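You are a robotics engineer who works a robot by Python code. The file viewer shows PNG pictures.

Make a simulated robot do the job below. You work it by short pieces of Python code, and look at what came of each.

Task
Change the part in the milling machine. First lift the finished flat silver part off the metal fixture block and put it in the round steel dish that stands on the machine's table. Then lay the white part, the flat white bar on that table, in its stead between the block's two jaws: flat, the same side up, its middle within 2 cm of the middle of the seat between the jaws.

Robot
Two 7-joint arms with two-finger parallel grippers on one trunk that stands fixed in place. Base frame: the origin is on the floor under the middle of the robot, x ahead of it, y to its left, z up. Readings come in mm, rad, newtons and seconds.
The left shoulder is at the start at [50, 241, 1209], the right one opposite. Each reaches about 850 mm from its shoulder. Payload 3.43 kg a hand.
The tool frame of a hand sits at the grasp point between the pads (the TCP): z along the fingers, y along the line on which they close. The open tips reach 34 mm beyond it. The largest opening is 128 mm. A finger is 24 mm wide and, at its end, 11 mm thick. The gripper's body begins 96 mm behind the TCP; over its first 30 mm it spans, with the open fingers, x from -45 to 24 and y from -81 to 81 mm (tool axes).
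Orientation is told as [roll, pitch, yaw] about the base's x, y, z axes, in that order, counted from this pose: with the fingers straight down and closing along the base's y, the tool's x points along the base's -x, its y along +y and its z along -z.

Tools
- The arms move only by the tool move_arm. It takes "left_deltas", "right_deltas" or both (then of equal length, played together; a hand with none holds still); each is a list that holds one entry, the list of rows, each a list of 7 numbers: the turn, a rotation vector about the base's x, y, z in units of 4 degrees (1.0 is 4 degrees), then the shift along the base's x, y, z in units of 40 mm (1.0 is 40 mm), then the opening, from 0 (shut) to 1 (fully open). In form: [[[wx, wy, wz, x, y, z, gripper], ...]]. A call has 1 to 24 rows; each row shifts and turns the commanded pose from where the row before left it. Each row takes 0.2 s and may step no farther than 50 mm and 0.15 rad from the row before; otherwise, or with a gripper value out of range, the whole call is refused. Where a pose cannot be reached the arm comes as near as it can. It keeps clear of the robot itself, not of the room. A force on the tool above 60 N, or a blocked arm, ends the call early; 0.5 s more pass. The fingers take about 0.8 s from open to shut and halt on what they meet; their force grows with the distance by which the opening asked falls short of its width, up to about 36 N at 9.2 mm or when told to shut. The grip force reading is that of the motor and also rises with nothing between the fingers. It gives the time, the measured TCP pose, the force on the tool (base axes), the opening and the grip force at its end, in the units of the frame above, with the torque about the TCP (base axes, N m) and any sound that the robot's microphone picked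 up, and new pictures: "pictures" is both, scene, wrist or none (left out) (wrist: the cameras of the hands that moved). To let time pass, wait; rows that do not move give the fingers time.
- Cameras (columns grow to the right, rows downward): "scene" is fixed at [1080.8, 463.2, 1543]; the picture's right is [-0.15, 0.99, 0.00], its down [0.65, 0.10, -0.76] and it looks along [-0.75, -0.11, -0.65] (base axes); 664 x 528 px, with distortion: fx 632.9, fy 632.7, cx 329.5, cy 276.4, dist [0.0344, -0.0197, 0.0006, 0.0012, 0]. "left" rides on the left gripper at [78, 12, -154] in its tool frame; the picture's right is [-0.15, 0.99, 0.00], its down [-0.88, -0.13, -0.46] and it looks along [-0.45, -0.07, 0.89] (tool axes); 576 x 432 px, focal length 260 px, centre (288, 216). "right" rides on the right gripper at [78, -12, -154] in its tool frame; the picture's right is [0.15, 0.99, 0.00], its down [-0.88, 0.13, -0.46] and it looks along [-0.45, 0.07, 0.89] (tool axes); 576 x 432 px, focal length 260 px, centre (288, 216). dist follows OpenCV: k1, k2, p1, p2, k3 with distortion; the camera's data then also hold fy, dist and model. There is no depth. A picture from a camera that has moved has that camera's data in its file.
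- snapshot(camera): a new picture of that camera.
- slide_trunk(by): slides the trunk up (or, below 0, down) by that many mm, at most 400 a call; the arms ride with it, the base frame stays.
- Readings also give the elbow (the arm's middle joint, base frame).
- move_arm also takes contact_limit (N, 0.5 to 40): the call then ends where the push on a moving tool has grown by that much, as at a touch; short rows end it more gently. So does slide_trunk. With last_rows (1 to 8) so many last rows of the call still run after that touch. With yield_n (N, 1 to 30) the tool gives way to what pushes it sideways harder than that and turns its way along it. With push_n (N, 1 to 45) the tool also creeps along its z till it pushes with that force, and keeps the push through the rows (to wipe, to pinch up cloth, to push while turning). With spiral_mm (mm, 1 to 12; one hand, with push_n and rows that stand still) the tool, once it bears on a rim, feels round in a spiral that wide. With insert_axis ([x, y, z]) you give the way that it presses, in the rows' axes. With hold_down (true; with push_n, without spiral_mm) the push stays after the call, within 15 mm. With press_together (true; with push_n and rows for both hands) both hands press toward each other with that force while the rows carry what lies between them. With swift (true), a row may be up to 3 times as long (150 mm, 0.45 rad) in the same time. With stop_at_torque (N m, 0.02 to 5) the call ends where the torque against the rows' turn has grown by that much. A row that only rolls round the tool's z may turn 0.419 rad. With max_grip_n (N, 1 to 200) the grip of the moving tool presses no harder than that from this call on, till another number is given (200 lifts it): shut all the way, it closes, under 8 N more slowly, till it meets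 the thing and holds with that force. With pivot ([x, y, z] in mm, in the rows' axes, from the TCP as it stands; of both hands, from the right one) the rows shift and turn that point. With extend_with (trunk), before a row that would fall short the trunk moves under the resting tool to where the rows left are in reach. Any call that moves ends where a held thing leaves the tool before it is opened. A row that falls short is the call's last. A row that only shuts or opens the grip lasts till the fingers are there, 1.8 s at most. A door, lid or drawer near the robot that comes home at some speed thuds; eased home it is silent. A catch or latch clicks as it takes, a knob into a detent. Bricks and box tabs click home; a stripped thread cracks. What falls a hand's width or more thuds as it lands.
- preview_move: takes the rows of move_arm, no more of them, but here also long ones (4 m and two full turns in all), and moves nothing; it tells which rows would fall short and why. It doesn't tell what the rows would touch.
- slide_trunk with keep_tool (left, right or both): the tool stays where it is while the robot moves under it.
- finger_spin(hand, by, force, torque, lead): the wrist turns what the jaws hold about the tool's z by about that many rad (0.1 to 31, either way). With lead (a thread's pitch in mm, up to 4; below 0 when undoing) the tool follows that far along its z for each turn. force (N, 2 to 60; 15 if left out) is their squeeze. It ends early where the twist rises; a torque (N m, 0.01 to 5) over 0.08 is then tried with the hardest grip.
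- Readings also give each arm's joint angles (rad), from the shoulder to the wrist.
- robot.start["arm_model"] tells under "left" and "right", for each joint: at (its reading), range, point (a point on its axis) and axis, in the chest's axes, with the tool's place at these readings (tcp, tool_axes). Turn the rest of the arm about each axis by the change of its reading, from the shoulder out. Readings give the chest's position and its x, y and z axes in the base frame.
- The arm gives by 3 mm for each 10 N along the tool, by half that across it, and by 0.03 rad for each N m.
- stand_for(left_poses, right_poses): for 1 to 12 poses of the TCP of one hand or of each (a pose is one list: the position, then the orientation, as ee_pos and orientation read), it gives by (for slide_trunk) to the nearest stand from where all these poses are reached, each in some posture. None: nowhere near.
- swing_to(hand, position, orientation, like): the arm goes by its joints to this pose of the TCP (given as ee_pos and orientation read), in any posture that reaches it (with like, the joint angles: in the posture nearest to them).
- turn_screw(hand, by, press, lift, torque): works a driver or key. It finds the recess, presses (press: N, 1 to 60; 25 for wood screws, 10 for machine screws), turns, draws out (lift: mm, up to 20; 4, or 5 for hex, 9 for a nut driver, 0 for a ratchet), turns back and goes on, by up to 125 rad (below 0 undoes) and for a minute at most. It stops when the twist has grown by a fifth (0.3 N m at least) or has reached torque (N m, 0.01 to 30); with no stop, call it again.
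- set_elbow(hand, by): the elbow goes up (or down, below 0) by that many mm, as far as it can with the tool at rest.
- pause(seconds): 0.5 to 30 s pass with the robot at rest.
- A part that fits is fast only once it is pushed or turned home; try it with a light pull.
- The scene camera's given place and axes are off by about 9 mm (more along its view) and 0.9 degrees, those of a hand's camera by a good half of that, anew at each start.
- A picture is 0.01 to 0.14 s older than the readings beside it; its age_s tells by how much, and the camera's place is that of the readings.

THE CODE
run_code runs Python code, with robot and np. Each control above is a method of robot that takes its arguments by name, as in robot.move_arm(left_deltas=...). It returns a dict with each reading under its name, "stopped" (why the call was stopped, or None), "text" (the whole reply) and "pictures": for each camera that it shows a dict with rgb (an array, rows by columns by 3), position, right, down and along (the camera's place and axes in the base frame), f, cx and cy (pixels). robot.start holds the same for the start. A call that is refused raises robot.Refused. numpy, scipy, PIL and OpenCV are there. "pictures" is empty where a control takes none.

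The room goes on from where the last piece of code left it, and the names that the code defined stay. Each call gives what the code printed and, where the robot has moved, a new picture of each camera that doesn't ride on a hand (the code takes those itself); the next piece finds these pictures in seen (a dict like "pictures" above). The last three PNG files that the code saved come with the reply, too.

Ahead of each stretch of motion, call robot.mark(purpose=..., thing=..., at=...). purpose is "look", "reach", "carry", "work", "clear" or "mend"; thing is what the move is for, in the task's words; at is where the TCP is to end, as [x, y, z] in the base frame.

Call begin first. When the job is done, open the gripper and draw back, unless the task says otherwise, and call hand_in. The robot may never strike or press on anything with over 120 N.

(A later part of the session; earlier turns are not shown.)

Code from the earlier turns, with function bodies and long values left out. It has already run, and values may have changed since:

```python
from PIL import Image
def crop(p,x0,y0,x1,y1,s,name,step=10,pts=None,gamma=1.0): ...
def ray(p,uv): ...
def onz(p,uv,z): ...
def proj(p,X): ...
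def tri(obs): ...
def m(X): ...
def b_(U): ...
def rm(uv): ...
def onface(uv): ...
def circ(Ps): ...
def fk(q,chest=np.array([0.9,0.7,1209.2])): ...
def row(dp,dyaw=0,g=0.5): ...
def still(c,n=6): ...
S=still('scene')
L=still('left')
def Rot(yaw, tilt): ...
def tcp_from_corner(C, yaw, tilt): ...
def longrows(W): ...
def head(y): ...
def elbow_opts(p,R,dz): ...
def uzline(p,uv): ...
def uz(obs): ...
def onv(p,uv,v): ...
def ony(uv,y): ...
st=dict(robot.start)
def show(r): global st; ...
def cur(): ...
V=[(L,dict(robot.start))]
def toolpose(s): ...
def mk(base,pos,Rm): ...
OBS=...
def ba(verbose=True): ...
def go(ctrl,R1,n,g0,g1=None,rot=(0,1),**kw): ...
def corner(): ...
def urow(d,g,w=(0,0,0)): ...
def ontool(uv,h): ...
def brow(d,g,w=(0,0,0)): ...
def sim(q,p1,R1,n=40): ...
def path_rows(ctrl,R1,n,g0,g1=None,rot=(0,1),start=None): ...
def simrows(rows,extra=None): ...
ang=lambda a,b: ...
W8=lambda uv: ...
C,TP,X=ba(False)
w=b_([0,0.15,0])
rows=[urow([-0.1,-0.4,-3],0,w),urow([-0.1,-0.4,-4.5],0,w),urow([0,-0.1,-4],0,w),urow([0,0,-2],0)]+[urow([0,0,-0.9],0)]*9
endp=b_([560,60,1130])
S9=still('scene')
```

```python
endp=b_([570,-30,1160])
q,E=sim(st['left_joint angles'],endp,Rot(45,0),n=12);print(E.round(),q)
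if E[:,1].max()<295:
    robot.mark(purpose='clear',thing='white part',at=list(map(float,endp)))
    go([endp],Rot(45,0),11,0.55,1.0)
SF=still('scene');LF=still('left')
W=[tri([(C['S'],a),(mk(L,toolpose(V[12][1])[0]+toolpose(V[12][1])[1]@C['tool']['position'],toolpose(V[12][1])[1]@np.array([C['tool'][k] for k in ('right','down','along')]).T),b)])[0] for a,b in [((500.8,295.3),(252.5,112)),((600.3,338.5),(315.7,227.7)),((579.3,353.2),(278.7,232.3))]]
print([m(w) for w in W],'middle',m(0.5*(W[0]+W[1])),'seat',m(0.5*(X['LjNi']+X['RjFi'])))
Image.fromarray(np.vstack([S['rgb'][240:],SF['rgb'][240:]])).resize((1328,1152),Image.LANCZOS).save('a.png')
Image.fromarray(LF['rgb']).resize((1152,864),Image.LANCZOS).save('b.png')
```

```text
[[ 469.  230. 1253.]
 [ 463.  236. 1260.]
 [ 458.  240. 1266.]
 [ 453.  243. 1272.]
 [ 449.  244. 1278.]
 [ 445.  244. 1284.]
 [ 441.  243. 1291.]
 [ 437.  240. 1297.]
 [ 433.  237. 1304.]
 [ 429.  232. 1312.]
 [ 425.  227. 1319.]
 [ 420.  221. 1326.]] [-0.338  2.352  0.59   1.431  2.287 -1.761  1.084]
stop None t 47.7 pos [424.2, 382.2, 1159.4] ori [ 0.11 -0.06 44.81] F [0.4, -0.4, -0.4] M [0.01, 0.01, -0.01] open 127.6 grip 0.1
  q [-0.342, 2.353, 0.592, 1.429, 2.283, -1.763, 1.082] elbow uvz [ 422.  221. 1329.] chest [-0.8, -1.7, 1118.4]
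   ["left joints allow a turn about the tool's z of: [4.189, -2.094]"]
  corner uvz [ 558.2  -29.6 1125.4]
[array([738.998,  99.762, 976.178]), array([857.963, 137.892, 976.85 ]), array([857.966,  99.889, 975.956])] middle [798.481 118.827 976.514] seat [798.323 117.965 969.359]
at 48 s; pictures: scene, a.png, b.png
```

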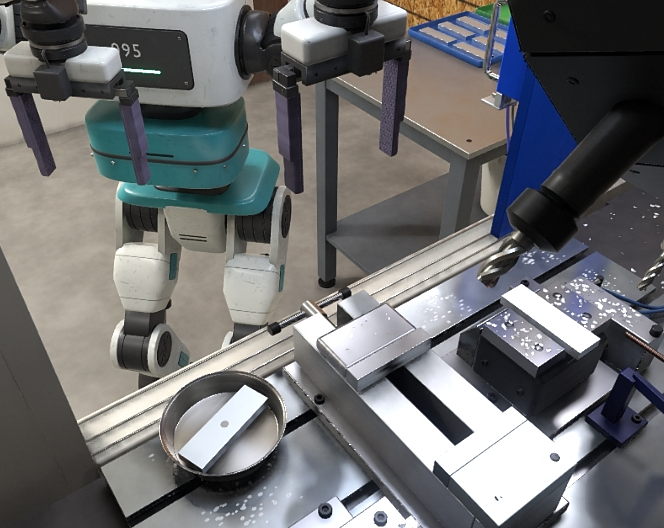

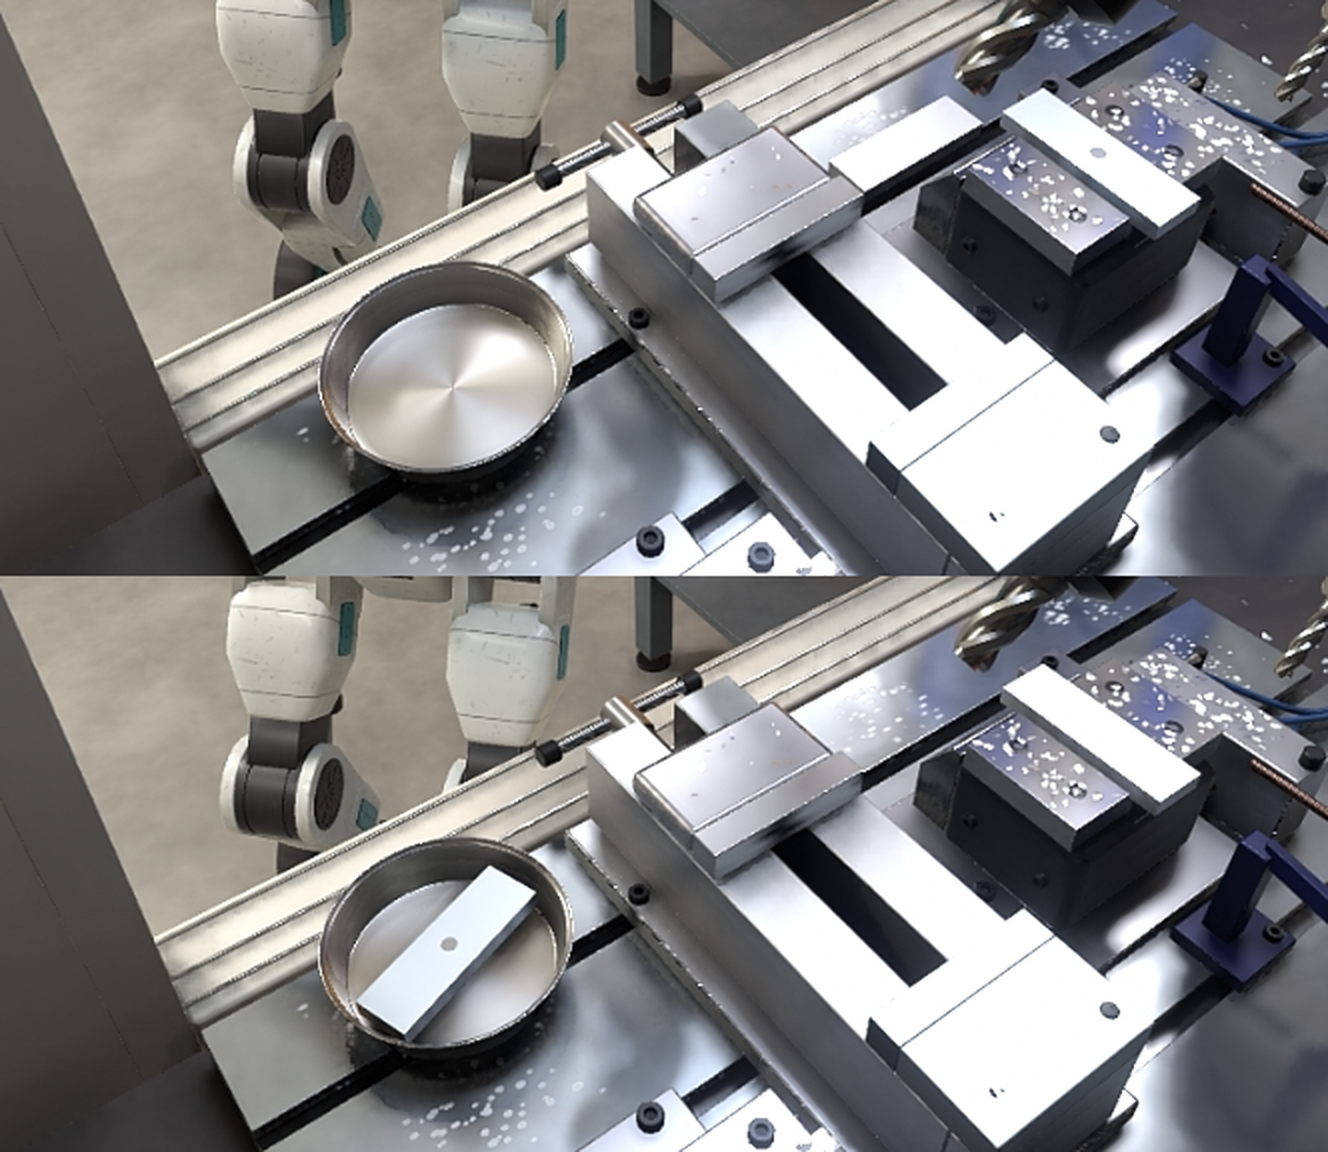

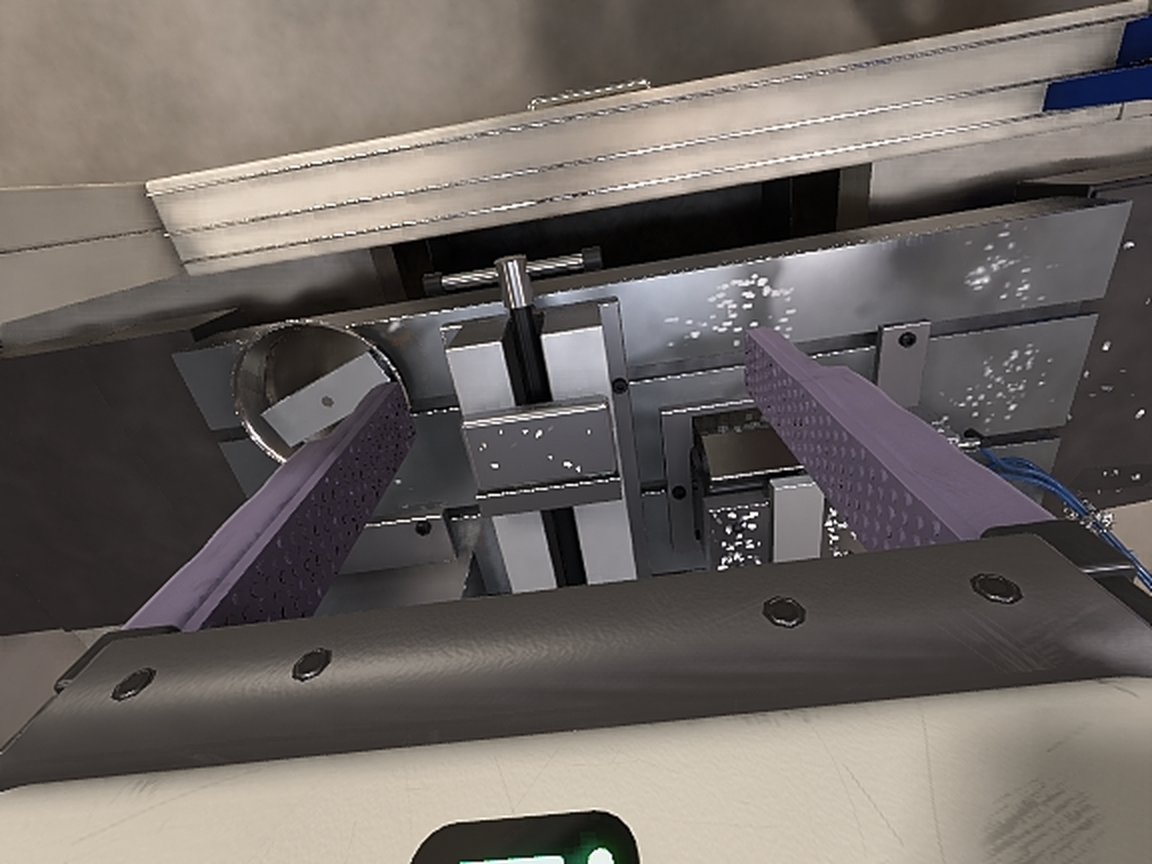

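Request:
hand_in()

```text
Handed in.
```

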